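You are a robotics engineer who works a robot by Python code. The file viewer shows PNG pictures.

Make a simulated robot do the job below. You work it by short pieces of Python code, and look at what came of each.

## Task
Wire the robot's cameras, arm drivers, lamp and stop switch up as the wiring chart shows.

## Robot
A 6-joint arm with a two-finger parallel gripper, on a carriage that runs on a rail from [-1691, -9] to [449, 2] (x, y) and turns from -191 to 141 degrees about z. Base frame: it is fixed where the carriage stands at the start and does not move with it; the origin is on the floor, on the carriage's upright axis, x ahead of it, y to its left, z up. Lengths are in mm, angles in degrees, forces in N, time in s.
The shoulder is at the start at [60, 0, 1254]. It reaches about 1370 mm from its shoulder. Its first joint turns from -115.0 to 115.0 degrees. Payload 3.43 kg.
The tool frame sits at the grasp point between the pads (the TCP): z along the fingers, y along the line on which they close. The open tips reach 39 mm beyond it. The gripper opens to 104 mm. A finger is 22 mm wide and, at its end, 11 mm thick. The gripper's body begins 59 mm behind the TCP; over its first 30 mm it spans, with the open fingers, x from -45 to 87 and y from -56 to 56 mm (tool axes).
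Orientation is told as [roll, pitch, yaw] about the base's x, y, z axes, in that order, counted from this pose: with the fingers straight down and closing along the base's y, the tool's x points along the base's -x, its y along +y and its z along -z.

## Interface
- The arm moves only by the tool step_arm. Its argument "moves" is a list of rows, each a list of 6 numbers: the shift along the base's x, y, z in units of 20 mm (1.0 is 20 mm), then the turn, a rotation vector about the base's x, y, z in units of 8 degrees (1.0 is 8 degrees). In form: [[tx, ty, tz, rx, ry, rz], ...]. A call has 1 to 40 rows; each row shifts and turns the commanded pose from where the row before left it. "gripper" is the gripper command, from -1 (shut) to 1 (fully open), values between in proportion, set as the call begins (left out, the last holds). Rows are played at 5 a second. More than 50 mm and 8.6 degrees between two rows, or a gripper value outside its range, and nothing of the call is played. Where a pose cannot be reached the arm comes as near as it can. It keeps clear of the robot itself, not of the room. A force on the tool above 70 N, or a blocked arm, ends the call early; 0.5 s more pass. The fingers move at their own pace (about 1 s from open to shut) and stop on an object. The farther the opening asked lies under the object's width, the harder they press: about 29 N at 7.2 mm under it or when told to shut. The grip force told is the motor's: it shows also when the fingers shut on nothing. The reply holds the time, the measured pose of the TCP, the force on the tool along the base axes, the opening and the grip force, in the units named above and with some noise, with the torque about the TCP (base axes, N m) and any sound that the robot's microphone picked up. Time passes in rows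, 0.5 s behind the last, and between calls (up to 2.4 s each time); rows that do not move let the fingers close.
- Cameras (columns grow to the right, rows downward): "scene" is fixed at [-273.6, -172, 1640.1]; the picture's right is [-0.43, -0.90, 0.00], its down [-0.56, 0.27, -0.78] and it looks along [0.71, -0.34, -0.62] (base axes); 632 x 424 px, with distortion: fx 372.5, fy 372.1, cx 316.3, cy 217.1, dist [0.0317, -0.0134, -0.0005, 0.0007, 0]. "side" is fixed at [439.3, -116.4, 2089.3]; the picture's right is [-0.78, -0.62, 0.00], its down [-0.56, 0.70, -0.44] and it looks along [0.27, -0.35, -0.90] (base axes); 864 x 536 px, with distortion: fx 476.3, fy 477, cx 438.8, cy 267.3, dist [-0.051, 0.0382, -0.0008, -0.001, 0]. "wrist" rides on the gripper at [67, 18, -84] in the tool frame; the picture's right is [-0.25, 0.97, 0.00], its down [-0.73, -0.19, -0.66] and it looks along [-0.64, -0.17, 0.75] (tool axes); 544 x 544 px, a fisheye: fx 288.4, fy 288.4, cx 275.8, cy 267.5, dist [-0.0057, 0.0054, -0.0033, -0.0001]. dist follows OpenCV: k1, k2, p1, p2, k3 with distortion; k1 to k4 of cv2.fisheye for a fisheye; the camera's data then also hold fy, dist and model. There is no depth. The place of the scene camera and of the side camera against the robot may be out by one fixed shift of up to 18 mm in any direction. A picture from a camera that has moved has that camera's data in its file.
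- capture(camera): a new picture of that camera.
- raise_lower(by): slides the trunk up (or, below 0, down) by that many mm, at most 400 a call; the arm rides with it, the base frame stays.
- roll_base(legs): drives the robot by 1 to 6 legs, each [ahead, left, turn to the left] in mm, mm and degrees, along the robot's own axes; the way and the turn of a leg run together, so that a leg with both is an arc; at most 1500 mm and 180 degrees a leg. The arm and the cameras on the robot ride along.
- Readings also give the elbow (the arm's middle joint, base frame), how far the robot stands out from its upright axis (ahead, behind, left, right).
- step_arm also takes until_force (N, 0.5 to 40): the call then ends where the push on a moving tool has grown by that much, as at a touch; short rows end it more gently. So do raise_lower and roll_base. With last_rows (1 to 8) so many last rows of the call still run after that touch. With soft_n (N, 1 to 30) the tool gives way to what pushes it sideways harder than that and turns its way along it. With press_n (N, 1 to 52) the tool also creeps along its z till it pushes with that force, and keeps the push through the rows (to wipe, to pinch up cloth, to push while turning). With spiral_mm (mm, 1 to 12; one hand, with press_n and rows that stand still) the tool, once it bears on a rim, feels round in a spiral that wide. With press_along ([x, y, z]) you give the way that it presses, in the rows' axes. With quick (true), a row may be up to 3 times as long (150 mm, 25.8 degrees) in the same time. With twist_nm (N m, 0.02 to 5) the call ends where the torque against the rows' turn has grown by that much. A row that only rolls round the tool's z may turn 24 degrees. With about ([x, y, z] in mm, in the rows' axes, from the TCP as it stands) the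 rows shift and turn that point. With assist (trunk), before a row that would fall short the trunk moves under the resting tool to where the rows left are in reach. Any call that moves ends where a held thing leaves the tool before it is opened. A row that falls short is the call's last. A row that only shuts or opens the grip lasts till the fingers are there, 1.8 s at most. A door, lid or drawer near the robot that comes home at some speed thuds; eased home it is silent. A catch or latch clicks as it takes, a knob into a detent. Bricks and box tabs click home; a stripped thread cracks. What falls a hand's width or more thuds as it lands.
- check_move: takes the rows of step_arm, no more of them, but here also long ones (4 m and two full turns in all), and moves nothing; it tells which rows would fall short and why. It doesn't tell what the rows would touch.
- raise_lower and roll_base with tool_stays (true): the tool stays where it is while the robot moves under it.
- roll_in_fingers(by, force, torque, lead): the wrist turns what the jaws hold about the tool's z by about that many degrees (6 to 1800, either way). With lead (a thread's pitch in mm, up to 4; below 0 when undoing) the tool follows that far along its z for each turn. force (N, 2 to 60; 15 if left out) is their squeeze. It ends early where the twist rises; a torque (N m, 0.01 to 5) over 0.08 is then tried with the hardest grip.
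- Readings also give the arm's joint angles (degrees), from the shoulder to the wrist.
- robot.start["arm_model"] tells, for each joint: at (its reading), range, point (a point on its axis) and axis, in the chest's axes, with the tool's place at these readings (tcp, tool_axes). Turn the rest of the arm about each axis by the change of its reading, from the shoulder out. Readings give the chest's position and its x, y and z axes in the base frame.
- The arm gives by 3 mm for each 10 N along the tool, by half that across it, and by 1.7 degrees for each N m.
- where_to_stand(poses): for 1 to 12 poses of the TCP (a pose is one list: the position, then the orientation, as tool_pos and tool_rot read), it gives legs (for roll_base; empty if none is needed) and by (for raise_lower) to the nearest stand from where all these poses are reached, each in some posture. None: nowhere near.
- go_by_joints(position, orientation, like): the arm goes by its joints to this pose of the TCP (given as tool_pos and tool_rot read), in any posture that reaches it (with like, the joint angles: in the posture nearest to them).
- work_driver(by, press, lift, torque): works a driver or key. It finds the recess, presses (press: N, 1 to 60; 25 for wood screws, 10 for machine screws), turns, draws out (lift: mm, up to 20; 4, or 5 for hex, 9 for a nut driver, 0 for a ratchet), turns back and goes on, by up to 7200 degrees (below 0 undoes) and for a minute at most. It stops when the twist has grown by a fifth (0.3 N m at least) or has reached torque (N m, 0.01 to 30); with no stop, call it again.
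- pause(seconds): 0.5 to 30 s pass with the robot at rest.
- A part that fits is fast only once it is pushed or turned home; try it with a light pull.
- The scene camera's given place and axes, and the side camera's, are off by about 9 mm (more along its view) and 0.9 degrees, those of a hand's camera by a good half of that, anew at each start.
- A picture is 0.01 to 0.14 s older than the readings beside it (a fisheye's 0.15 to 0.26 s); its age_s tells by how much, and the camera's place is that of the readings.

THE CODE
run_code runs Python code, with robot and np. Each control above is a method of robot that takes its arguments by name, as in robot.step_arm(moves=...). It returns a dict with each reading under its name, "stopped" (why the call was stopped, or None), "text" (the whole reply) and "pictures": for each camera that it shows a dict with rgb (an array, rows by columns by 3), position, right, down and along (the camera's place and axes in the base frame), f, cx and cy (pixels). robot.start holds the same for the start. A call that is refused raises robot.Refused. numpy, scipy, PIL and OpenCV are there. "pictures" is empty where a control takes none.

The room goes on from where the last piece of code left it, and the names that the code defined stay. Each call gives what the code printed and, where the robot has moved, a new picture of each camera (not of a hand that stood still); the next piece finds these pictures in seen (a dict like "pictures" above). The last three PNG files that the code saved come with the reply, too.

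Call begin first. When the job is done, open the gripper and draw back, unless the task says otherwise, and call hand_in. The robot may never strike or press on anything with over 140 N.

Request:
begin()

```text
The code runs in /workdir/runs/start0.
time: 0.0
tool_pos: [845.3, 104.0, 1119.4]
tool_rot: [0.1, 0.1, 0.0]
ft_force: [-0.4, 0.9, 0.4]
torque: [-0.01, 0.0, 0.01]
grip_width: 104.1
grasp_force: 0.1
joint angles: [-7.5, 45.1, 0.0, 104.8, 0.0, 30.0, 7.5]
elbow: [577.0, 65.9, 1705.0]
trunk travel left (down, up): [-869.0, 121.0]
robot x, y, heading: [-1.8, -0.4, -0.3]
stands out: [909.0, 1921.0, 413.0, 247.0]
chest position: [0.1, 0.1, 1253.9]
chest axes: [[1.0, 0.0, 0.0], [0.0, 1.0, 0.0], [0.0, 0.0, 1.0]]
at 0 s; pictures: scene, wrist, side
```

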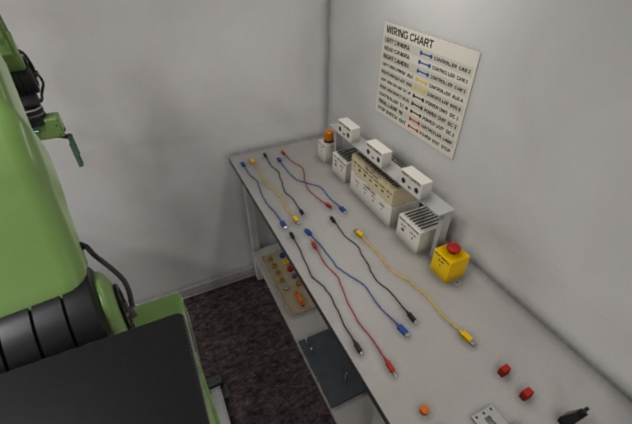

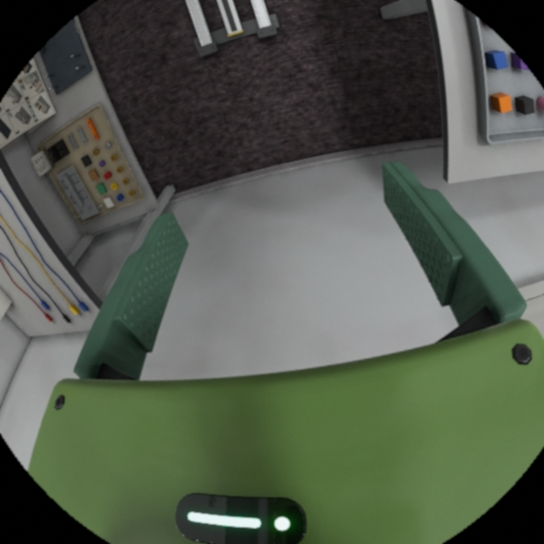

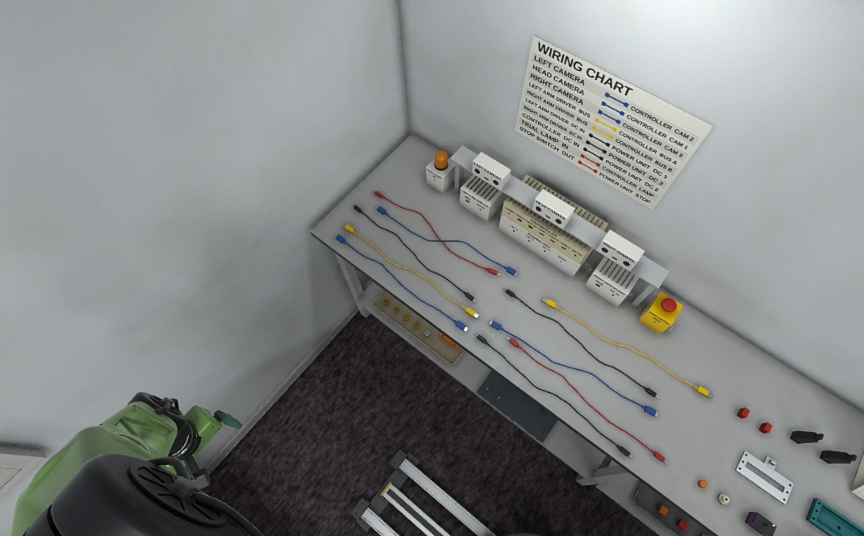

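```python
import cv2, json, os
from PIL import Image
s=robot.start
for k,v in s.items():
    if k!='pictures': print(k, v)
for k,p in s['pictures'].items():
    print(k,{a:(b if a!='rgb' else b.shape) for a,b in p.items()})
def crop(rgb,x0,y0,x1,y1,sc,name):
    im=Image.fromarray(rgb).crop((x0,y0,x1,y1)).resize((int((x1-x0)*sc),int((y1-y0)*sc)),Image.BICUBIC); im.save(name)
crop(s['pictures']['side']['rgb'],490,20,730,220,5,'a.png')
crop(s['pictures']['side']['rgb'],320,130,730,480,3,'b.png')
crop(s['pictures']['scene']['rgb'],220,10,500,390,3.5,'c.png')
print(os.getcwd())
```

```text
stopped None
text time: 0.0
tool_pos: [845.3, 104.0, 1119.4]
tool_rot: [0.1, 0.1, 0.0]
ft_force: [-0.4, 0.9, 0.4]
torque: [-0.01, 0.0, 0.01]
grip_width: 104.1
grasp_force: 0.1
joint angles: [-7.5, 45.1, 0.0, 104.8, 0.0, 30.0, 7.5]
elbow: [577.0, 65.9, 1705.0]
trunk travel left (down, up): [-869.0, 121.0]
robot x, y, heading: [-1.8, -0.4, -0.3]
stands out: [909.0, 1921.0, 413.0, 247.0]
chest position: [0.1, 0.1, 1253.9]
chest axes: [[1.0, 0.0, 0.0], [0.0, 1.0, 0.0], [0.0, 0.0, 1.0]]
time 0.0
tool_pos [845.3, 104.0, 1119.4]
tool_rot [0.1, 0.1, 0.0]
ft_force [-0.4, 0.9, 0.4]
torque [-0.01, 0.0, 0.01]
grip_width 104.1
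grasp_force 0.1
joint angles [-7.5, 45.1, 0.0, 104.8, 0.0, 30.0, 7.5]
elbow [577.0, 65.9, 1705.0]
trunk travel left (down, up) [-869.0, 121.0]
robot x, y, heading [-1.8, -0.4, -0.3]
stands out [909.0, 1921.0, 413.0, 247.0]
chest position [0.1, 0.1, 1253.9]
chest axes [[1.0, 0.0, 0.0], [0.0, 1.0, 0.0], [0.0, 0.0, 1.0]]
arm_model {'at': [-7.51, 45.12, 0.0, 104.83, -0.01, 30.04, 7.51], 'range': [[-112.0, 112.0], [-18.0, 155.0], [0.0, 0.0], [2.0, 147.0], [-164.0, 164.0], [-115.0, 115.0], [-172.0, 172.0]], 'point': [[60.0, 0.0, -100.0], [60.0, 0.0, 0.0], [205.4, 19.2, 146.1], [577.2, 68.2, 454.0], [690.1, 83.1, 349.8], [845.4, 103.5, 79.0], [845.4, 103.5, 9.0]], 'axis': [[0.0, 0.0, -1.0], [-0.1307, 0.9914, 0.0], [0.0, 0.0, 0.0], [-0.1307, 0.9914, 0.0], [0.4964, 0.0655, -0.8656], [-0.1308, 0.9914, 0.0], [0.0, 0.0, -1.0]], 'slides': [False, False, False, False, False, False, False], 'tcp': [845.4, 103.5, -135.5], 'tool_axes': [[-1.0, 0.0, 0.0], [0.0, 1.0, 0.0], [0.0, 0.0, -1.0]]}
scene {'position': array([-273.6, -172. , 1640.1]), 'right': array([-0.4334, -0.9012,  0.    ]), 'down': array([-0.5586,  0.2686, -0.7847]), 'along': array([ 0.7072, -0.3401, -0.6198]), 'f': 372.5, 'cx': 316.3, 'cy': 217.1, 'fy': 372.1, 'dist': array([ 0.0317, -0.0134, -0.0005,  0.0007,  0.    ]), 'model': 'radial', 'age_s': 0.025, 'rgb': (424, 632, 3)}
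wrist {'position': array([ 778.2,  120.8, 1202.1]), 'right': array([2.517e-01, 9.678e-01, 4.000e-04]), 'down': array([ 0.7295, -0.1899,  0.6571]), 'along': array([ 0.636 , -0.1651, -0.7538]), 'f': 288.4, 'cx': 275.8, 'cy': 267.5, 'fy': 288.4, 'dist': array([-0.0057,  0.0054, -0.0033, -0.0001]), 'model': 'fisheye', 'age_s': 0.215, 'rgb': (544, 544, 3)}
side {'position': array([ 439.3, -116.4, 2089.3]), 'right': array([-0.7838, -0.6211,  0.    ]), 'down': array([-0.5571,  0.7031, -0.4419]), 'along': array([ 0.2744, -0.3463, -0.8971]), 'f': 476.3, 'cx': 438.8, 'cy': 267.3, 'fy': 477.0, 'dist': array([-0.051 ,  0.0382, -0.0008, -0.001 ,  0.    ]), 'model': 'radial', 'age_s': 0.036, 'rgb': (536, 864, 3)}
/workdir/runs/start0
at 0 s; pictures: a.png, b.png, c.png
```

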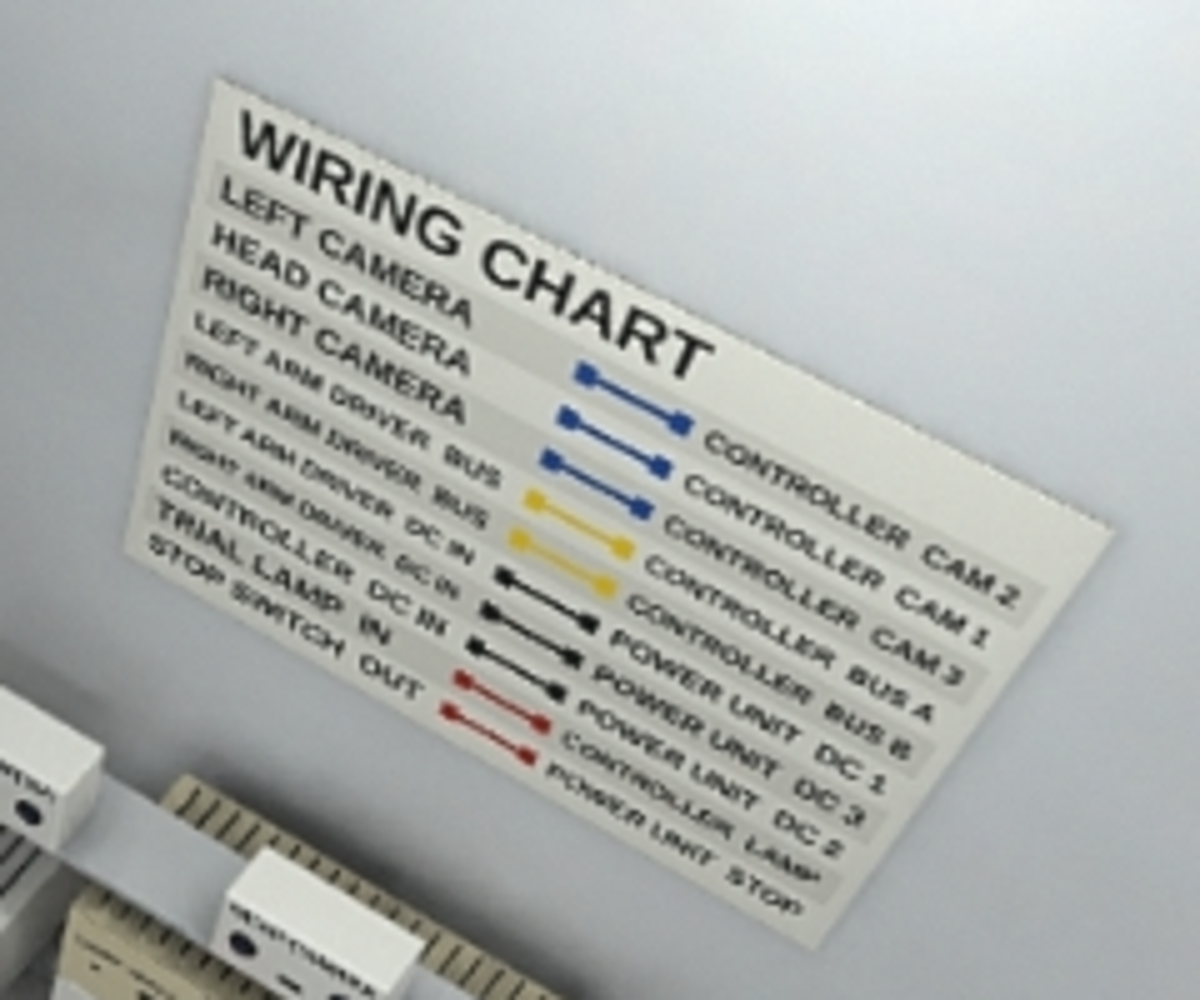

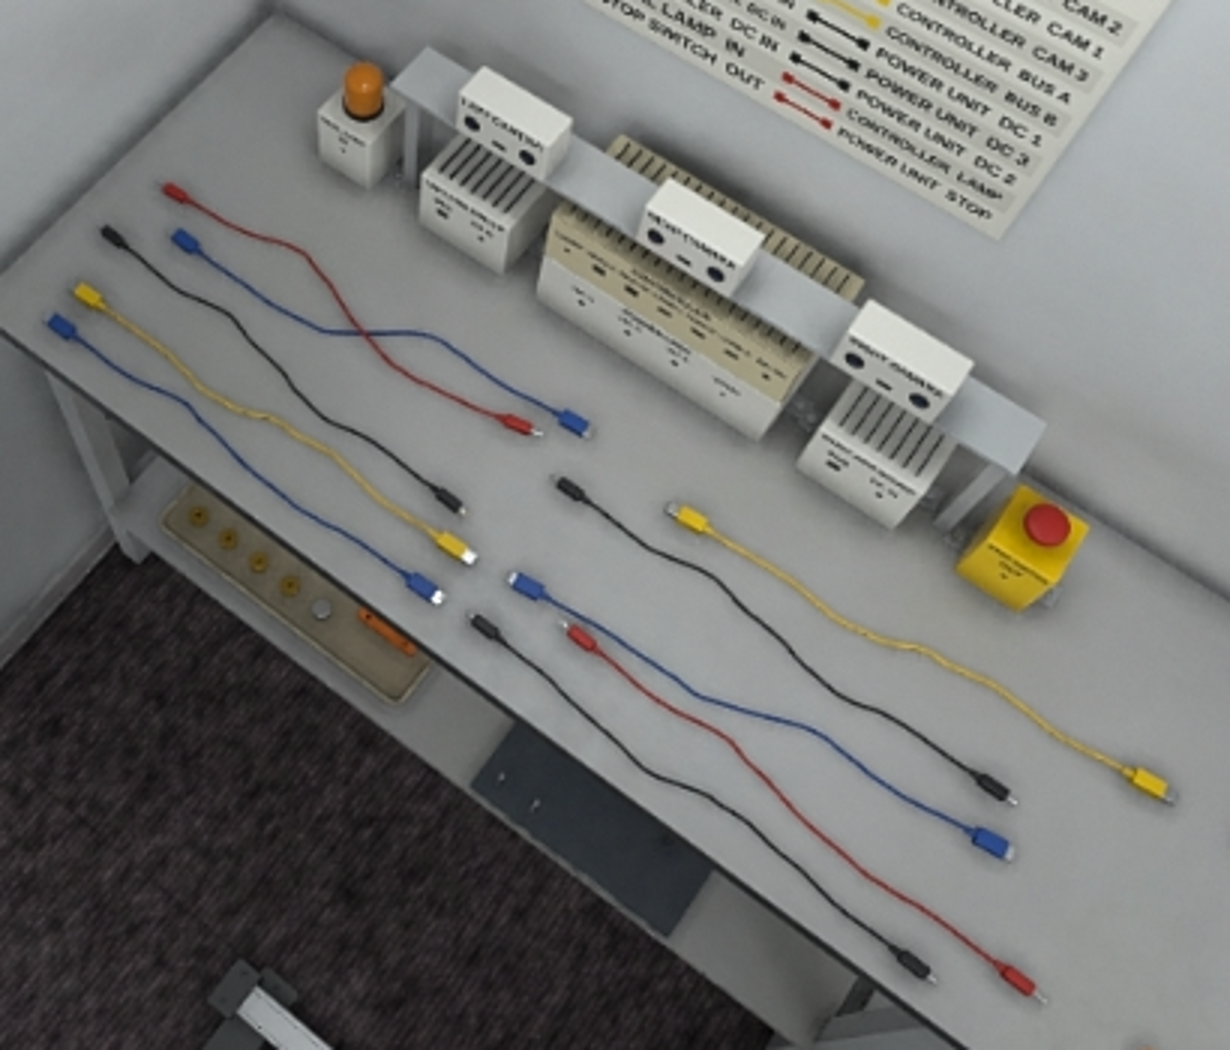

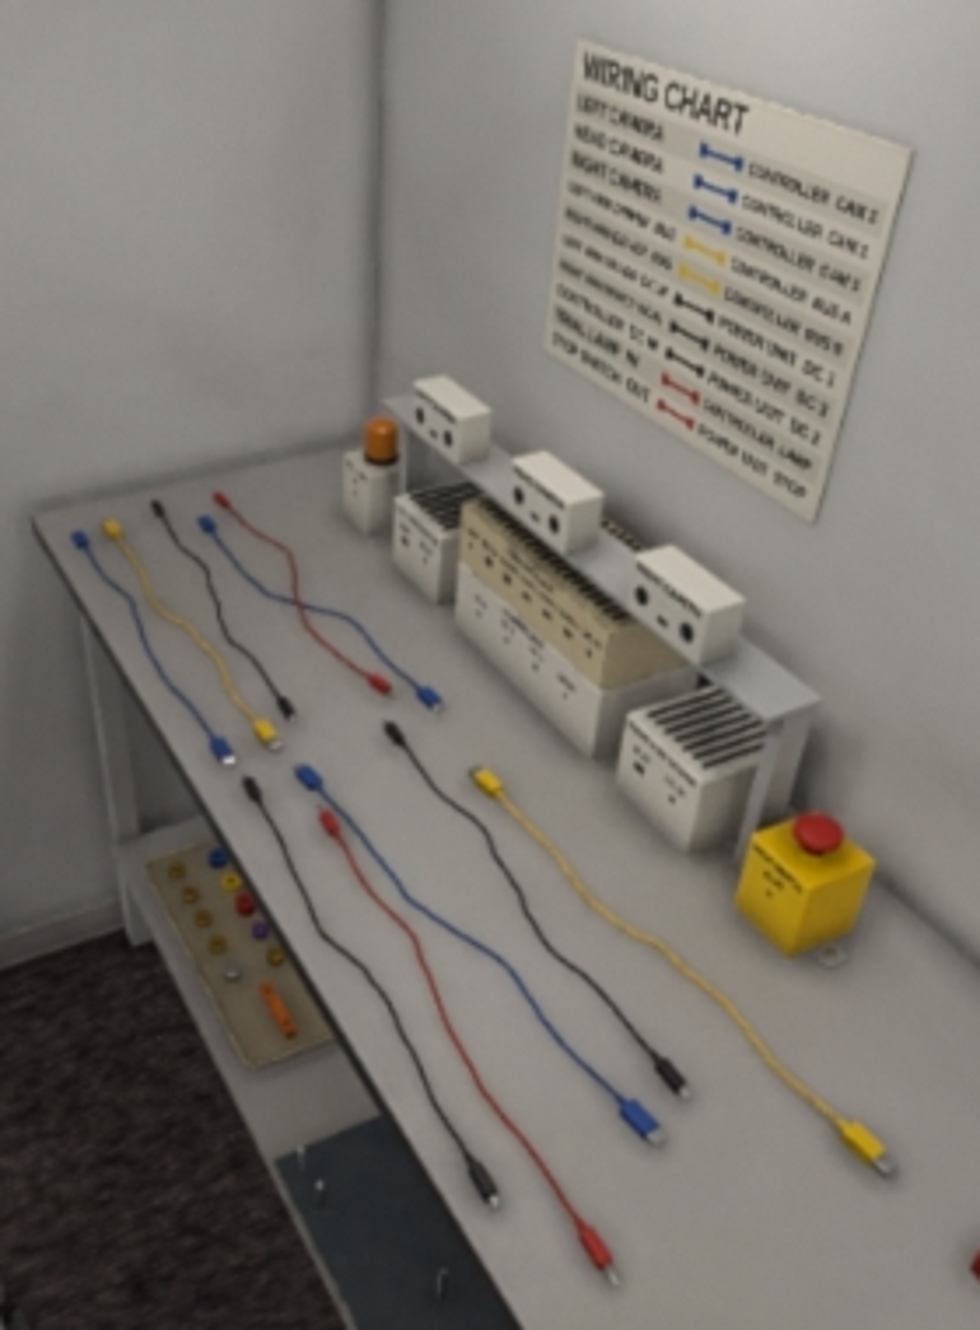

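```python
from scipy.spatial.transform import Rotation as Rot
np.set_printoptions(precision=2,suppress=True,linewidth=160)
def K_(p): return np.array([[p['f'],0,p['cx']],[0,p.get('fy',p['f']),p['cy']],[0,0,1.]])
def Rc(p): return np.array([p['right'],p['down'],p['along']],float).T
def undist(p,uv):
    uv=np.array(uv,float).reshape(-1,1,2)
    if p['model']=='fisheye':
        x=(uv[:,0,0]-p['cx'])/p['f']; y=(uv[:,0,1]-p['cy'])/p['fy']
        rd=np.hypot(x,y); th=rd.copy(); k=p['dist']
        for _ in range(10):
            th=rd/(1+k[0]*th**2+k[1]*th**4+k[2]*th**6+k[3]*th**8)
        s=np.sin(th)/np.maximum(rd,1e-9)
        return np.stack([x*s,y*s,np.cos(th)],1)
    n=cv2.undistortPoints(uv,K_(p),np.array(p['dist'],float))[:,0]
    d=np.c_[n,np.ones(len(n))]; return d/np.linalg.norm(d,axis=1)[:,None]
def ray(p,uv):
    d=undist(p,uv)@Rc(p).T
    return d[0] if np.ndim(uv)==1 else d
def projc(p,c):
    c=np.atleast_2d(c)
    if p['model']=='fisheye':
        r=np.hypot(c[:,0],c[:,1]); th=np.arctan2(r,c[:,2]); k=p['dist']
        rd=th*(1+k[0]*th**2+k[1]*th**4+k[2]*th**6+k[3]*th**8)
        s=rd/np.maximum(r,1e-9)
        return np.stack([p['cx']+p['f']*c[:,0]*s,p['cy']+p['fy']*c[:,1]*s],1)
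    return cv2.projectPoints(c.astype(float),np.zeros(3),np.zeros(3),K_(p),np.array(p['dist'],float))[0][:,0]
def proj(p,X):
    X=np.array(X,float); c=(np.atleast_2d(X)-p['position'])@Rc(p)
    u=projc(p,c); return u[0] if X.ndim==1 else u
def tri(obs):
    A=np.zeros((3,3));b=np.zeros(3)
    for p,uv in obs:
        d=ray(p,np.array(uv,float)); M=np.eye(3)-np.outer(d,d); A+=M; b+=M@p['position']
    X=np.linalg.solve(A,b)
    return X,[float(np.linalg.norm(proj(p,X)-uv)) for p,uv in obs]
def onplane(p,uv,n,d0):
    d=ray(p,np.array(uv,float)); n=np.array(n,float); t=(d0-n@p['position'])/(d@n)
    return p['position']+d*(t if np.ndim(t)==0 else t[:,None])
def onz(p,uv,z): return onplane(p,uv,[0,0,1],z)
S0=s['pictures']['side'];C0=s['pictures']['scene']
fb=lambda x,y:(320+x/3-.5,130+y/3-.5)
fc=lambda x,y:(220+x/3.5-.5,10+y/3.5-.5)
pts={'blueL1a':((62,326),(80,540)),'blueL1b':((422,587),(221,750)),'yelLa':((88,296),(112,528)),'yelRb':((1148,785),(862,1142)),'redRb':((1017,979),(595,1245)),
'yelRa':((690,518),(487,781)),'blueL2b':((572,421),(428,697)),'redLa':((175,193),(222,499)),
'stopbtn':((1046,522),(819,830)),'stopsock':((1004,577),(769,893)),'RdrvBUS':((833,466),(639,768)),'RdrvDC':((879,494),(672,798)),'LdrvBUS':((442,213),(404,541)),
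'lampsock':((343,151),(354,494)),'Rcam':((883,385),(662,622)),'Hcam':((684,260),(536,517)),'Lcam':((499,146),(433,434)),'ctlDC':((766,376),(588,653)),'ctlLamp':((567,250),(471,546)),
'tablecorner':((-20,310),(32,518)),'chartTL':(((490+218/5-320)*3,(20+76/5-130)*3),(579,40)),'chartBR':((998,239),(815,521))}
for k,(a,b) in pts.items():
    X,e=tri([(S0,fb(*a)),(C0,fc(*b))]); print(k,X,np.round(e,1))
```

```text
blueL1a [1121.11 -492.39  829.51] [0.4 0.3]
blueL1b [ 666.25 -497.24  831.25] [0.5 0.4]
yelLa [1121.18 -533.21  835.88] [0.2 0.1]
yelRb [  55.11 -740.1   841.83] [1.3 1.4]
redRb [  71.44 -526.73  840.13] [0.9 1. ]
yelRa [ 507.9  -705.7   837.15] [0.9 0.8]
blueL2b [ 654.6  -723.    831.32] [0.9 0.7]
redLa [1137.66 -684.77  832.49] [0.2 0.1]
stopbtn [ 253.03 -854.09  928.41] [1.4 1.3]
stopsock [ 250.52 -814.81  876.47] [1.2 1.2]
RdrvBUS [ 428.58 -816.15  873.32] [1.  0.9]
RdrvDC [ 380.48 -816.68  875.1 ] [1.2 1. ]
LdrvBUS [ 886.12 -816.06  870.82] [0.8 0.6]
lampsock [1013.91 -814.11  870.5 ] [0.8 0.6]
Rcam [ 434.49 -817.02 1029.41] [1.3 1.1]
Hcam [ 632.69 -817.63 1029.2 ] [0.9 0.7]
Lcam [ 831.38 -815.97 1028.87] [0.9 0.7]
ctlDC [ 522.91 -815.68  942.33] [1.3 1.1]
ctlLamp [ 742.48 -816.94  939.73] [0.8 0.6]
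tablecorner [1200.4  -454.13  829.02] [0.3 0.2]
chartTL [ 844.45 -957.98 1386.48] [1.4 0.9]
chartBR [ 426.13 -954.11 1096.04] [1.3 1.1]
at 0 s; pictures: none, as the robot has not moved
```

```python
import time
R0=np.diag([-1.,1,-1])
def rpy2R(r): return Rot.from_euler('xyz',r,degrees=True).as_matrix()@R0
def R2rpy(R): return Rot.from_matrix(R@R0).as_euler('xyz',degrees=True)
def rv(v): return Rot.from_rotvec(np.radians(v)).as_matrix()
def Rtool(head,tilt):
    # head: direction (deg about z) in which a held plug points; tilt from vertical; camera on the nose side
    h=np.radians(head);t=np.radians(tilt); f=np.array([np.cos(h),np.sin(h),0]);u=np.array([0,0,1.])
    z=f*np.sin(t)-u*np.cos(t); x=f*np.cos(t)+u*np.sin(t); return np.c_[x,np.cross(z,x),z]
AM=s['arm_model']; JI=[0,1,3,4,5,6]
JP=np.array(AM['point'])[JI]; JA=np.array(AM['axis'])[JI]; JA/=np.linalg.norm(JA,axis=1)[:,None]; J0=np.array(AM['at'])[JI]; JR=np.array(AM['range'])[JI]
def fk(q,stand=(0,0,1254),pts=False):
    R=np.eye(3);t=np.zeros(3);P=[];A=[]
    for i in range(6):
        P.append(R@JP[i]+t);A.append(R@JA[i])
        Ri=rv(JA[i]*(q[i]-J0[i])); t=t+R@(JP[i]-Ri@JP[i]); R=R@Ri
    p=R@np.array(AM['tcp'])+t; Rt=R@np.array(AM['tool_axes']).T
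    Rb=rv([0,0,stand[1]]); o=np.array([stand[0],0,stand[2]])
    if pts: return Rb@p+o,Rb@Rt,np.array(P)@Rb.T+o,np.array(A)@Rb.T
    return Rb@p+o,Rb@Rt
def ik(p,R,q0,stand):
    q=np.array(q0,float)
    for it in range(60):
        pp,RR,P,A=fk(q,stand,True)
        e=np.r_[(p-pp)/300,Rot.from_matrix(R@RR.T).as_rotvec()]
        if np.linalg.norm(e)<1e-4: return q
        J=np.r_[np.cross(A,pp-P).T/300,A.T]
        dq=J.T@np.linalg.solve(J@J.T+1e-4*np.eye(6),e); m=np.abs(dq).max()
        q+=np.degrees(dq*min(1,0.4/m))
    return None
def wrap(a): return (np.array(a)+180)%360-180
def iks(p,R,stand):
    az=np.degrees(np.arctan2(p[1],p[0]-stand[0]))-stand[1]
    for q0 in ([-wrap(az),45,100,10,30,0],[-wrap(az),45,100,60,60,170],[-wrap(az),60,60,-60,60,-90]):
        q=ik(p,R,q0,stand)
        if q is not None and 0<wrap(q[2])<175: break
    else: return []
    q=wrap(q); q2=q.copy(); q2[3]+=180;q2[4]*=-1;q2[5]+=180;q2=wrap(q2)
    return [x for x in (q,q2) if np.all(x>=JR[:,0]) and np.all(x<=JR[:,1])]
print(fk(J0))
for stand in [(0,-50,1254),(200,-60,1254),(440,-90,1254),(440,-90,1370),(440,-90,1000),(200,-60,1000)]:
    print('stand',stand)
    for nm,tip,head in [('lamp',(1014,-795,872),-90),('pu',(660,-795,872),-90),('stop',(250,-795,872),-90),('cam',(435,-795,1029),-90),('pL+',(1121,-530,834),0),('pL-',(660,-530,834),180),('pR+',(520,-600,834),0),('pR-',(60,-600,834),180)]:
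        R=Rtool(head,45);p=np.array(tip)-R[:,2]*35
        print('  ',nm,[np.round(q).astype(int).tolist() for q in iks(p,R,stand)])
```

```text
(array([ 845.4,  103.5, 1118.5]), array([[-1.,  0.,  0.],
       [ 0.,  1.,  0.],
       [ 0.,  0., -1.]]))
stand (0, -50, 1254)
   lamp [[-20, 92, 20, -50, 53, -95], [-20, 92, 20, 130, -53, 85]]
   pu [[-7, 68, 94, -114, 35, -24], [-7, 68, 94, 66, -35, 156]]
   stop [[20, 64, 125, -162, 54, 4]]
   cam [[5, 51, 118, -138, 37, -10], [5, 51, 118, 42, -37, 170]]
   pL+ [[-22, 80, 58, 90, 19, 69], [-22, 80, 58, -90, -19, -111]]
   pL- [[-19, 74, 78, -23, 70, -15], [-19, 74, 78, 157, -70, 165]]
   pR+ [[11, 68, 121, 126, 50, -10], [11, 68, 121, -54, -50, 170]]
   pR- [[20, 68, 126, -85, 42, 21], [20, 68, 126, 95, -42, -159]]
stand (200, -60, 1254)
   lamp [[-24, 73, 73, -86, 35, -51], [-24, 73, 73, 94, -35, 129]]
   pu [[-7, 65, 113, -141, 43, -2]]
   stop []
   cam [[10, 50, 130, -160, 45, 0]]
   pL+ [[-26, 71, 90, 130, 31, 20], [-26, 71, 90, -50, -31, -160]]
   pL- [[-22, 69, 103, -34, 52, -6]]
   pR+ [[18, 69, 130, 117, 51, -23], [18, 69, 130, -63, -51, 157]]
   pR- [[29, 69, 131, -108, 48, 27], [29, 69, 131, 72, -48, -153]]
stand (440, -90, 1254)
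   lamp [[-46, 67, 100, -122, 37, -16], [-46, 67, 100, 58, -37, 164]]
   pu [[-21, 65, 127, -162, 55, 5]]
   stop []
   cam []
   pL+ [[-47, 68, 114, 138, 46, -2]]
   pL- [[-40, 68, 123, -60, 39, 13], [-40, 68, 123, 120, -39, -167]]
   pR+ [[10, 69, 131, 100, 45, -28], [10, 69, 131, -80, -45, 152]]
   pR- [[21, 68, 128, -123, 52, 19], [21, 68, 128, 57, -52, -161]]
stand (440, -90, 1370)
   lamp [[-46, 76, 95, -126, 39, -11], [-46, 76, 95, 54, -39, 169]]
   pu [[-21, 75, 121, -163, 60, 6]]
   stop []
   cam []
   pL+ [[-47, 78, 107, 140, 49, -5]]
   pL- [[-40, 78, 116, -64, 37, 18], [-40, 78, 116, 116, -37, -162]]
   pR+ [[10, 79, 124, 103, 46, -33], [10, 79, 124, -77, -46, 147]]
   pR- [[21, 79, 121, -125, 54, 22], [21, 79, 121, 55, -54, -158]]
stand (440, -90, 1000)
   lamp [[-46, 48, 104, -101, 31, -41], [-46, 48, 104, 79, -31, 139]]
   pu [[-21, 40, 131, -154, 37, -6]]
   stop [[19, 40, 132, 158, 38, 4]]
   cam []
   pL+ [[-47, 46, 119, 124, 36, 17], [-47, 46, 119, -56, -36, -163]]
   pL- [[-40, 44, 129, -45, 50, -7]]
   pR+ [[10, 43, 137, 80, 45, -1]]
   pR- [[21, 44, 134, -108, 44, -4]]
stand (200, -60, 1000)
   lamp [[-24, 57, 77, -69, 38, -71], [-24, 57, 77, 111, -38, 109]]
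   pu [[-7, 44, 116, -124, 31, -23], [-7, 44, 116, 56, -31, 157]]
   stop []
   cam [[10, 27, 126, -139, 21, -25], [10, 27, 126, 41, -21, 155]]
   pL+ [[-26, 53, 95, 108, 24, 45], [-26, 53, 95, -72, -24, -135]]
   pL- [[-22, 49, 108, -29, 64, -15], [-22, 49, 108, 151, -64, 165]]
   pR+ [[18, 43, 136, 101, 45, 1]]
   pR- [[29, 43, 137, -90, 45, 1]]
at 0 s; pictures: none, as the robot has not moved
```

```python
LAST={'r':s}
def upd(r):
    if 'tool_pos' in r: LAST['r']=r
    return r
def cur():
    r=LAST['r']; return np.array(r['tool_pos'],float),rpy2R(r['tool_rot'])
def brief(r,tag=''):
    print(tag,'t',r.get('time'),'pos',r['tool_pos'],'rot',r['tool_rot'],'F',r['ft_force'],'w',r['grip_width'],'gf',r['grasp_force'],'q',np.round(r['joint angles']).astype(int).tolist(),'STOP:'+str(r['stopped']) if r['stopped'] else '')
def rows_to(p0,Ra,p1,Rb,step=40,astep=7):
    d=np.array(p1,float)-p0; w=np.degrees(Rot.from_matrix(Rb@Ra.T).as_rotvec())
    n=int(max(1,np.ceil(np.linalg.norm(d)/step),np.ceil(np.linalg.norm(w)/astep)))
    return [list(np.r_[d/n/20,w/n/8])]*n
def moveto(p,R=None,step=40,astep=7,quiet=False,**kw):
    p0,Ra=cur(); R=Ra if R is None else R
    rows=rows_to(p0,Ra,p,R,step,astep)
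    for i in range(0,len(rows),40):
        r=upd(robot.step_arm(moves=rows[i:i+40],**kw))
        if r['stopped']: break
    if not quiet or r['stopped']: brief(r)
    return r
R=rpy2R([0,0,-90])
p0,Ra=cur()
print(robot.check_move(moves=rows_to(p0,Ra,[640,-520,1120],R))['text'])
r=moveto([640,-520,1120],R)
print(r['text']); print(r.keys()); print(r['pictures'].keys())
c=robot.capture(camera='wrist'); print(c.keys(), c['text'])
print({a:b for a,b in c['pictures']['wrist'].items() if a!='rgb'})
```

```text
would fall short: row 10, 11, 12, 13, 14, 15, 16, 17 (row 10: the arm would meet the robot's body; short by 5.0 mm and 1.0 degrees; no clear posture reaches the last pose from here; with assist the robot looks for a place from which the rows are in reach)
 t 2.5 pos [726.2, -258.5, 1117.2] rot [0.2, -0.1, -52.4] F [-0.4, 0.0, 0.7] w 104.1 gf 0.1 q [21, 42, 0, 115, 0, 23, 31] 
time: 2.5
tool_pos: [726.2, -258.5, 1117.2]
tool_rot: [0.2, -0.1, -52.4]
ft_force: [-0.4, 0.0, 0.7]
torque: [-0.01, 0.04, 0.0]
grip_width: 104.1
grasp_force: 0.1
joint angles: [21.3, 41.8, 0.0, 115.4, 0.3, 22.6, 31.0]
elbow: [520.8, -176.4, 1740.1]
out of reach, approached as far as the arm can: row 10 (row 10: the arm would meet the robot's body; short by 4.0 mm and 0.0 degrees)
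joints allow a turn about the tool's z of: [140.0, -200.0]
trunk travel left (down, up): [-869.0, 121.0]
robot x, y, heading: [-1.8, -0.4, -0.3]
stands out: [797.0, 1921.0, 413.0, 323.0]
chest position: [0.1, 0.4, 1253.9]
chest axes: [[1.0, 0.0003, 0.0], [-0.0003, 1.0, -0.0003], [0.0, 0.0003, 1.0]]
dict_keys(['stopped', 'text', 'time', 'tool_pos', 'tool_rot', 'ft_force', 'torque', 'grip_width', 'grasp_force', 'joint angles', 'elbow', 'out of reach, approached as far as the arm can', "joints allow a turn about the tool's z of", 'trunk travel left (down, up)', 'robot x, y, heading', 'stands out', 'chest position', 'chest axes', 'pictures'])
dict_keys([])
dict_keys(['stopped', 'text', 'taken', 'pictures']) taken
{'position': array([ 700.7, -194.4, 1200.4]), 'right': array([0.92, 0.39, 0.  ]), 'down': array([ 0.29, -0.69,  0.66]), 'along': array([ 0.26, -0.61, -0.75]), 'f': 288.4, 'cx': 275.8, 'cy': 267.5, 'fy': 288.4, 'dist': array([-0.01,  0.01, -0.  , -0.  ]), 'model': 'fisheye', 'age_s': 0.192}
at 2 s; pictures: scene, wrist, side
```

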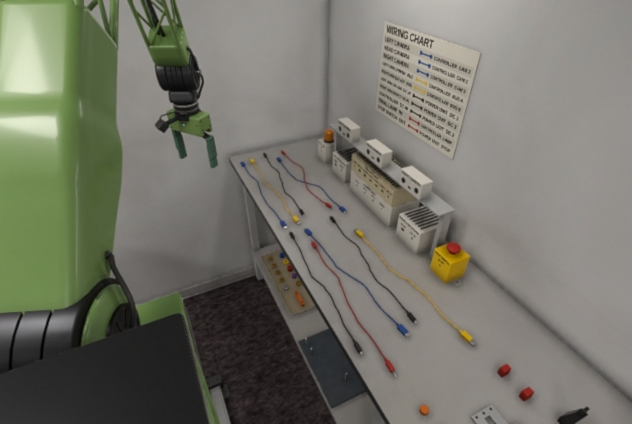

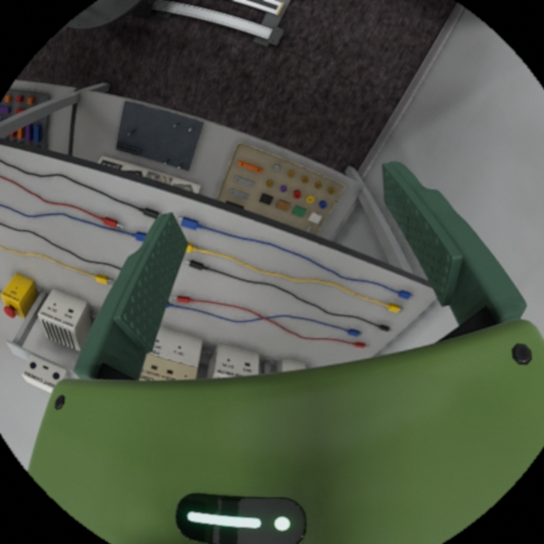

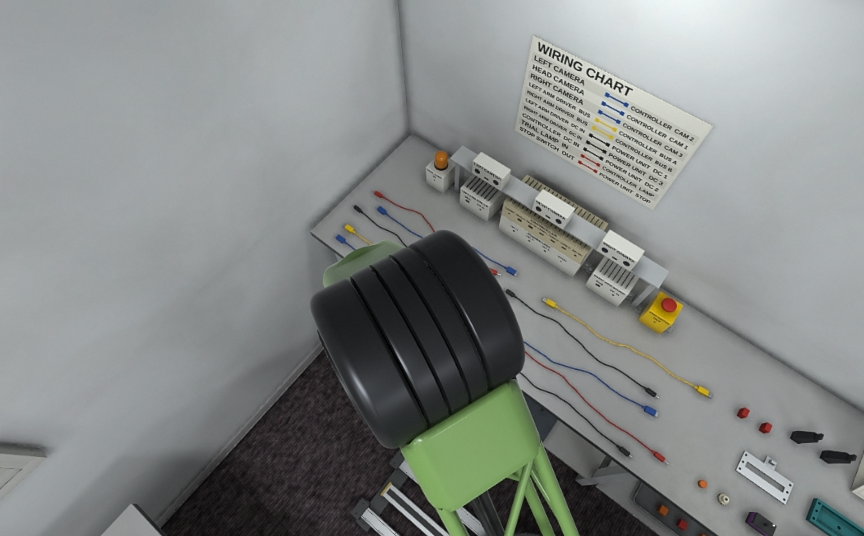

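```python
def chk(p,R,step=40,astep=7):
    p0,Ra=cur(); rows=rows_to(p0,Ra,p,R,step,astep)
    if len(rows)>40:
        n=len(rows); rows=[list(np.array(rows[0])*n/40)]*40
    return robot.check_move(moves=rows)['text']
p0,Ra=cur()
for p in [(800,-400,1120),(900,-500,1120),(726,-400,1300),(726,-400,950),(600,-258,1117),(1000,-600,1117),(700,500,1117)]:
    print(p,chk(p,Ra))
poses=[]
for nm,tip,head in [('lamp',(1014,-795,872),-90),('pu',(660,-795,872),-90),('stop',(250,-795,872),-90),('cam',(435,-795,1029),-90),('pL+',(1121,-530,834),0),('pL-',(660,-530,834),180),('pR+',(520,-600,834),0),('pR-',(60,-600,834),180)]:
    R=Rtool(head,45);p=np.array(tip)-R[:,2]*35
    poses.append(list(p)+list(R2rpy(R)))
    print(nm,robot.where_to_stand(poses=[poses[-1]])['text'])
print(robot.where_to_stand(poses=poses))
```

```text
(800, -400, 1120) would fall short: row 1, 2, 3, 4 (row 1: the arm would meet the robot's body; short by 39.0 mm and 0.0 degrees; no clear posture reaches the last pose from here; with assist the robot looks for a place from which the rows are in reach)
(900, -500, 1120) would fall short: row 1, 2, 3, 4, 5, 6, 7, 8 (row 1: the arm would meet the robot's body; short by 36.0 mm and 0.0 degrees; no clear posture reaches the last pose from here; with assist the robot looks for a place from which the rows are in reach)
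(726, -400, 1300) would fall short: row 1, 2, 3, 4, 5, 6 (row 1: the arm would meet the robot's body; short by 39.0 mm and 0.0 degrees; no clear posture reaches the last pose from here; with assist the robot looks for a place from which the rows are in reach)
(726, -400, 950) would fall short: row 1, 2, 3, 4, 5, 6 (row 1: the arm would meet the robot's body; short by 36.0 mm and 0.0 degrees; no clear posture reaches the last pose from here; with assist the robot looks for a place from which the rows are in reach)
(600, -258, 1117) would fall short: row 1, 2, 3, 4 (row 1: the arm would meet the robot's body; short by 31.0 mm and 0.0 degrees; no clear posture reaches the last pose from here; it does with the tool turned by [-9.0, 12.0, 0.0] degrees about the base axes; with assist the robot looks for a place from which the rows are in reach)
(1000, -600, 1117) would fall short: row 1, 2, 3, 4, 5, 6, 7, 8, 9, 10, 11 (row 1: the arm would meet the robot's body; short by 38.0 mm and 0.0 degrees; no clear posture reaches the last pose from here; with assist the robot looks for a place from which the rows are in reach)
(700, 500, 1117) would fall short: row 13, 14, 15, 16, 17, 18, 19 (row 13: the arm would meet the robot's body; short by 7.0 mm and 0.0 degrees; no clear posture reaches the last pose from here; with assist the robot looks for a place from which the rows are in reach)
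lamp legs: [[294.9, 1.5, 0.0], [0.0, 0.0, -30.0]]
by: 0.0
pu legs: [[0.0, 0.0, -30.0]]
by: 0.0
stop legs: []
by: 0.0
cam legs: [[0.0, 0.0, 15.0]]
by: 0.0
pL+ legs: [[152.0, 0.8, 0.0], [0.0, 0.0, -15.0]]
by: 0.0
pL- legs: [[69.9, 0.4, 0.0], [0.0, 0.0, -15.0]]
by: 0.0
pR+ legs: [[69.9, 0.4, 0.0]]
by: 0.0
pR- legs: []
by: 0.0
{'stopped': None, 'text': 'legs: None\nby: None', 'legs': None, 'by': None, 'pictures': {}}
at 2 s; pictures: scene, wrist, side
```

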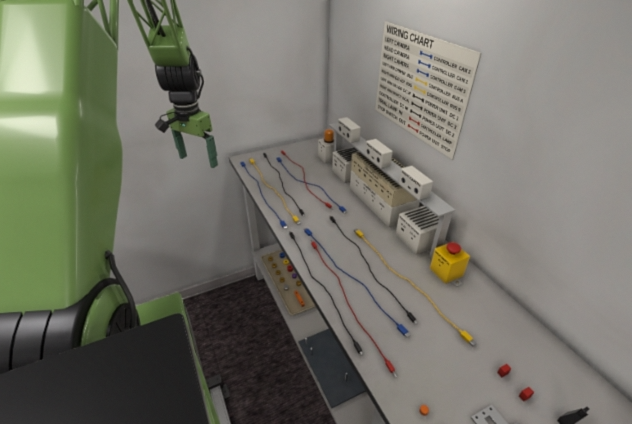

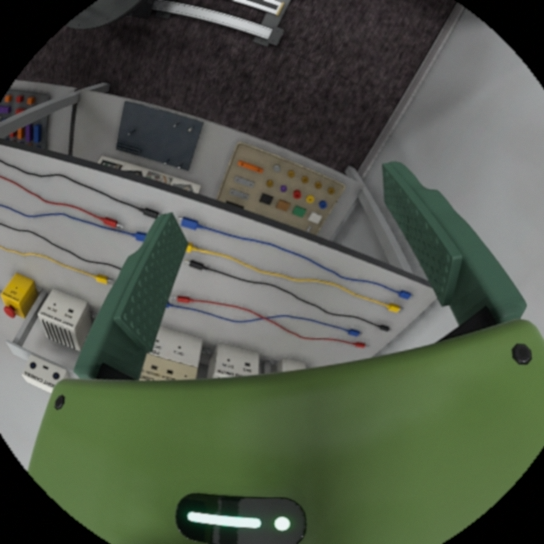

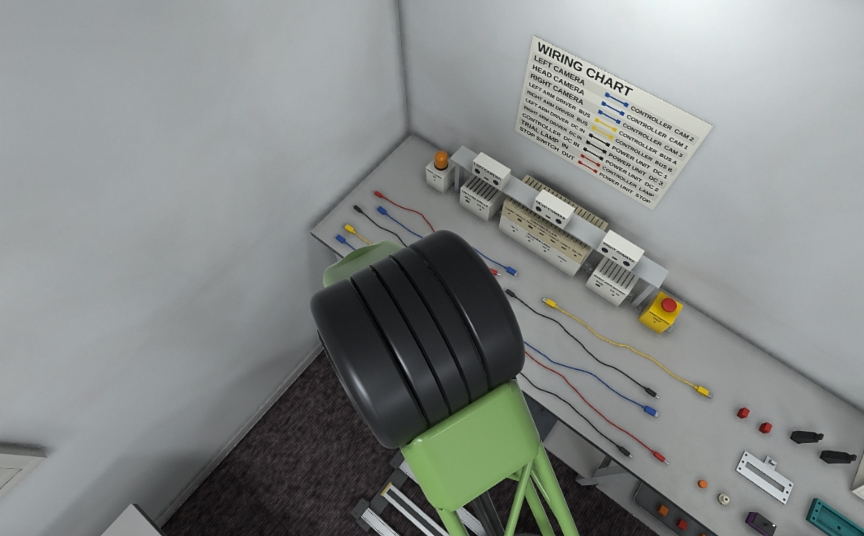

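```python
p=[790,0,1150];R=rpy2R([0,0,-45])
print(chk(p,R))
r=moveto(p,R)
r=upd(robot.roll_base(legs=[[0,0,-45]]));print(r['text'])
```

```text
every row is in reach
 t 4.4 pos [790.3, -0.2, 1152.6] rot [-0.6, -0.1, -45.0] F [1.0, -0.4, -0.7] w 104.1 gf 0.1 q [0, 40, 0, 113, -1, 28, 46] 
time: 6.9
tool_pos: [554.1, -560.4, 1153.1]
tool_rot: [-0.4, -0.1, -90.3]
ft_force: [0.7, 0.6, -0.5]
torque: [0.01, 0.01, 0.01]
grip_width: 104.1
grasp_force: 0.0
joint angles: [0.0, 39.9, 0.0, 113.0, -0.6, 27.4, 45.6]
elbow: [378.9, -382.9, 1755.5]
trunk travel left (down, up): [-869.0, 121.0]
robot x, y, heading: [-2.5, 3.0, -45.2]
stands out: [848.0, 1441.0, 579.0, 1466.0]
chest position: [0.3, 0.3, 1253.9]
chest axes: [[0.7039, -0.7103, 0.0], [0.7103, 0.7039, -0.0001], [0.0001, 0.0, 1.0]]
at 7 s; pictures: scene, wrist, side
```

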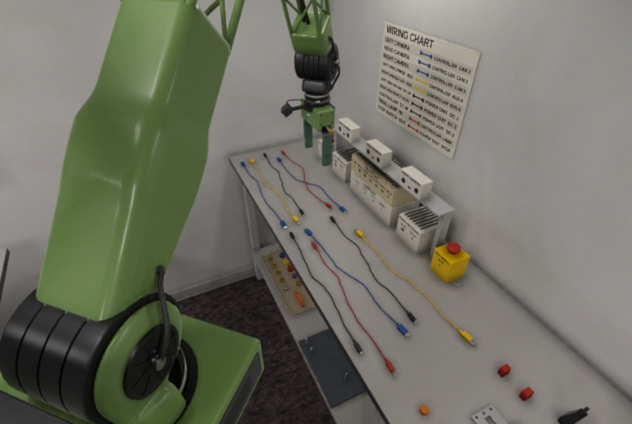

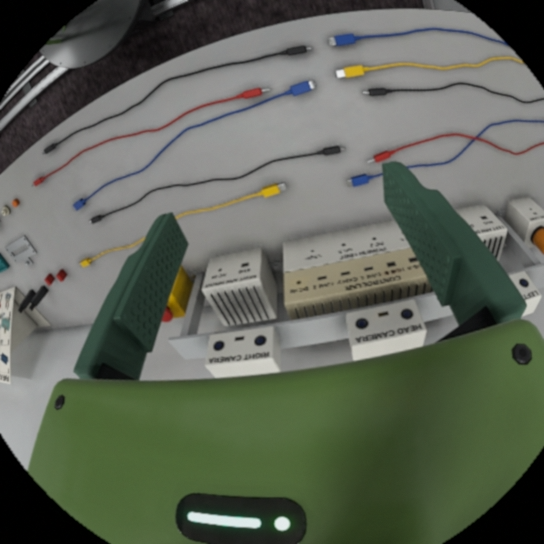

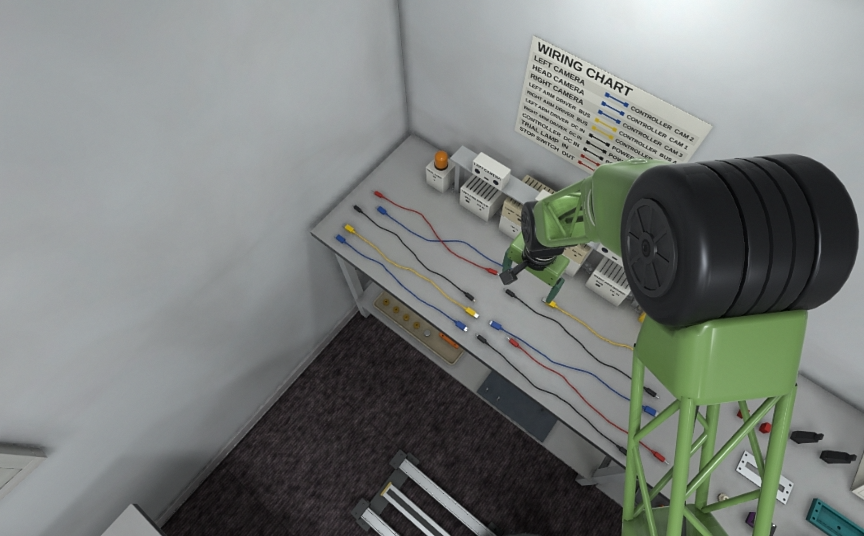

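```python
for i in range(4):
    r=upd(robot.pause(seconds=0.5)); brief(r)
for i in range(5):
    c=robot.capture(camera='wrist')['pictures']['wrist']; print(c['position'],np.round(c['along']*1000,1),np.round(c['right']*1000,1),c['age_s'])
def snap(n=3,cam='wrist'):
    cs=[robot.capture(camera=cam)['pictures'][cam] for i in range(n)]
    p=dict(cs[-1]); p['rgb']=np.mean([c['rgb'].astype(np.float32) for c in cs],0)
    p['position']=np.mean([c['position'] for c in cs],0)
    Rm=Rot.from_matrix([Rc(c) for c in cs]).mean().as_matrix(); p['right'],p['down'],p['along']=Rm.T
    return p
def Rlook(head,t):  # camera on the rear/below side
    return Rtool(head,t)@np.diag([-1.,-1,1])
R=Rlook(-90,25); p=[620,-700,930]
print(chk(p,R))
r=moveto(p,R)
r=upd(robot.pause(seconds=0.5)); brief(r)
def save(rgb,name,sc=2,box=None,rot=0):
    im=Image.fromarray(np.clip(rgb,0,255).astype(np.uint8))
    if box: im=im.crop(box)
    im=im.resize((int(im.width*sc),int(im.height*sc)),Image.BICUBIC)
    if rot: im=im.rotate(rot,expand=True)
    im.save(name)
v=snap(4); save(v['rgb'],'a.png',2.5,(0,0,544,400),180)
```

```text
t 7.4 pos [553.6, -560.6, 1153.1] rot [-0.4, -0.1, -90.3] F [-0.3, 0.4, 0.1] w 104.1 gf 0.1 q [0, 40, 0, 113, -1, 27, 46] 
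 t 7.9 pos [553.6, -560.7, 1153.1] rot [-0.4, -0.1, -90.3] F [-0.1, -0.2, -0.2] w 104.1 gf 0.1 q [0, 40, 0, 113, -1, 27, 46] 
 t 8.4 pos [553.6, -560.7, 1153.1] rot [-0.4, -0.1, -90.3] F [0.3, 0.1, -0.4] w 104.1 gf 0.0 q [0, 40, 0, 113, -1, 27, 46] 
 t 8.9 pos [553.6, -560.7, 1153.1] rot [-0.4, -0.1, -90.3] F [-0.2, -0.8, -0.5] w 104.1 gf 0.0 q [0, 40, 0, 113, -1, 27, 46] 
[ 572.5 -494.1 1234.7] [-173.1 -635.3 -752.7] [ 966.8 -255.7   -6.4] 0.206
[ 572.5 -494.1 1234.7] [-173.1 -635.3 -752.7] [ 966.8 -255.7   -6.4] 0.206
[ 572.5 -494.1 1234.7] [-173.1 -635.3 -752.7] [ 966.8 -255.7   -6.4] 0.206
[ 572.5 -494.1 1234.7] [-173.1 -635.3 -752.7] [ 966.8 -255.7   -6.4] 0.206
[ 572.5 -494.1 1234.7] [-173.1 -635.3 -752.7] [ 966.8 -255.7   -6.4] 0.206
every row is in reach
 t 11.5 pos [622.2, -696.5, 929.3] rot [0.1, -24.9, -90.2] F [-0.9, 0.6, 0.5] w 104.1 gf 0.0 q [-1, 61, 0, 102, -91, 18, 134] 
 t 12.0 pos [622.2, -696.6, 929.0] rot [0.0, -24.9, -90.2] F [0.3, 0.1, 0.0] w 104.1 gf 0.1 q [-1, 61, 0, 101, -91, 18, 134]
at 12 s; pictures: scene, wrist, side, a.png
```

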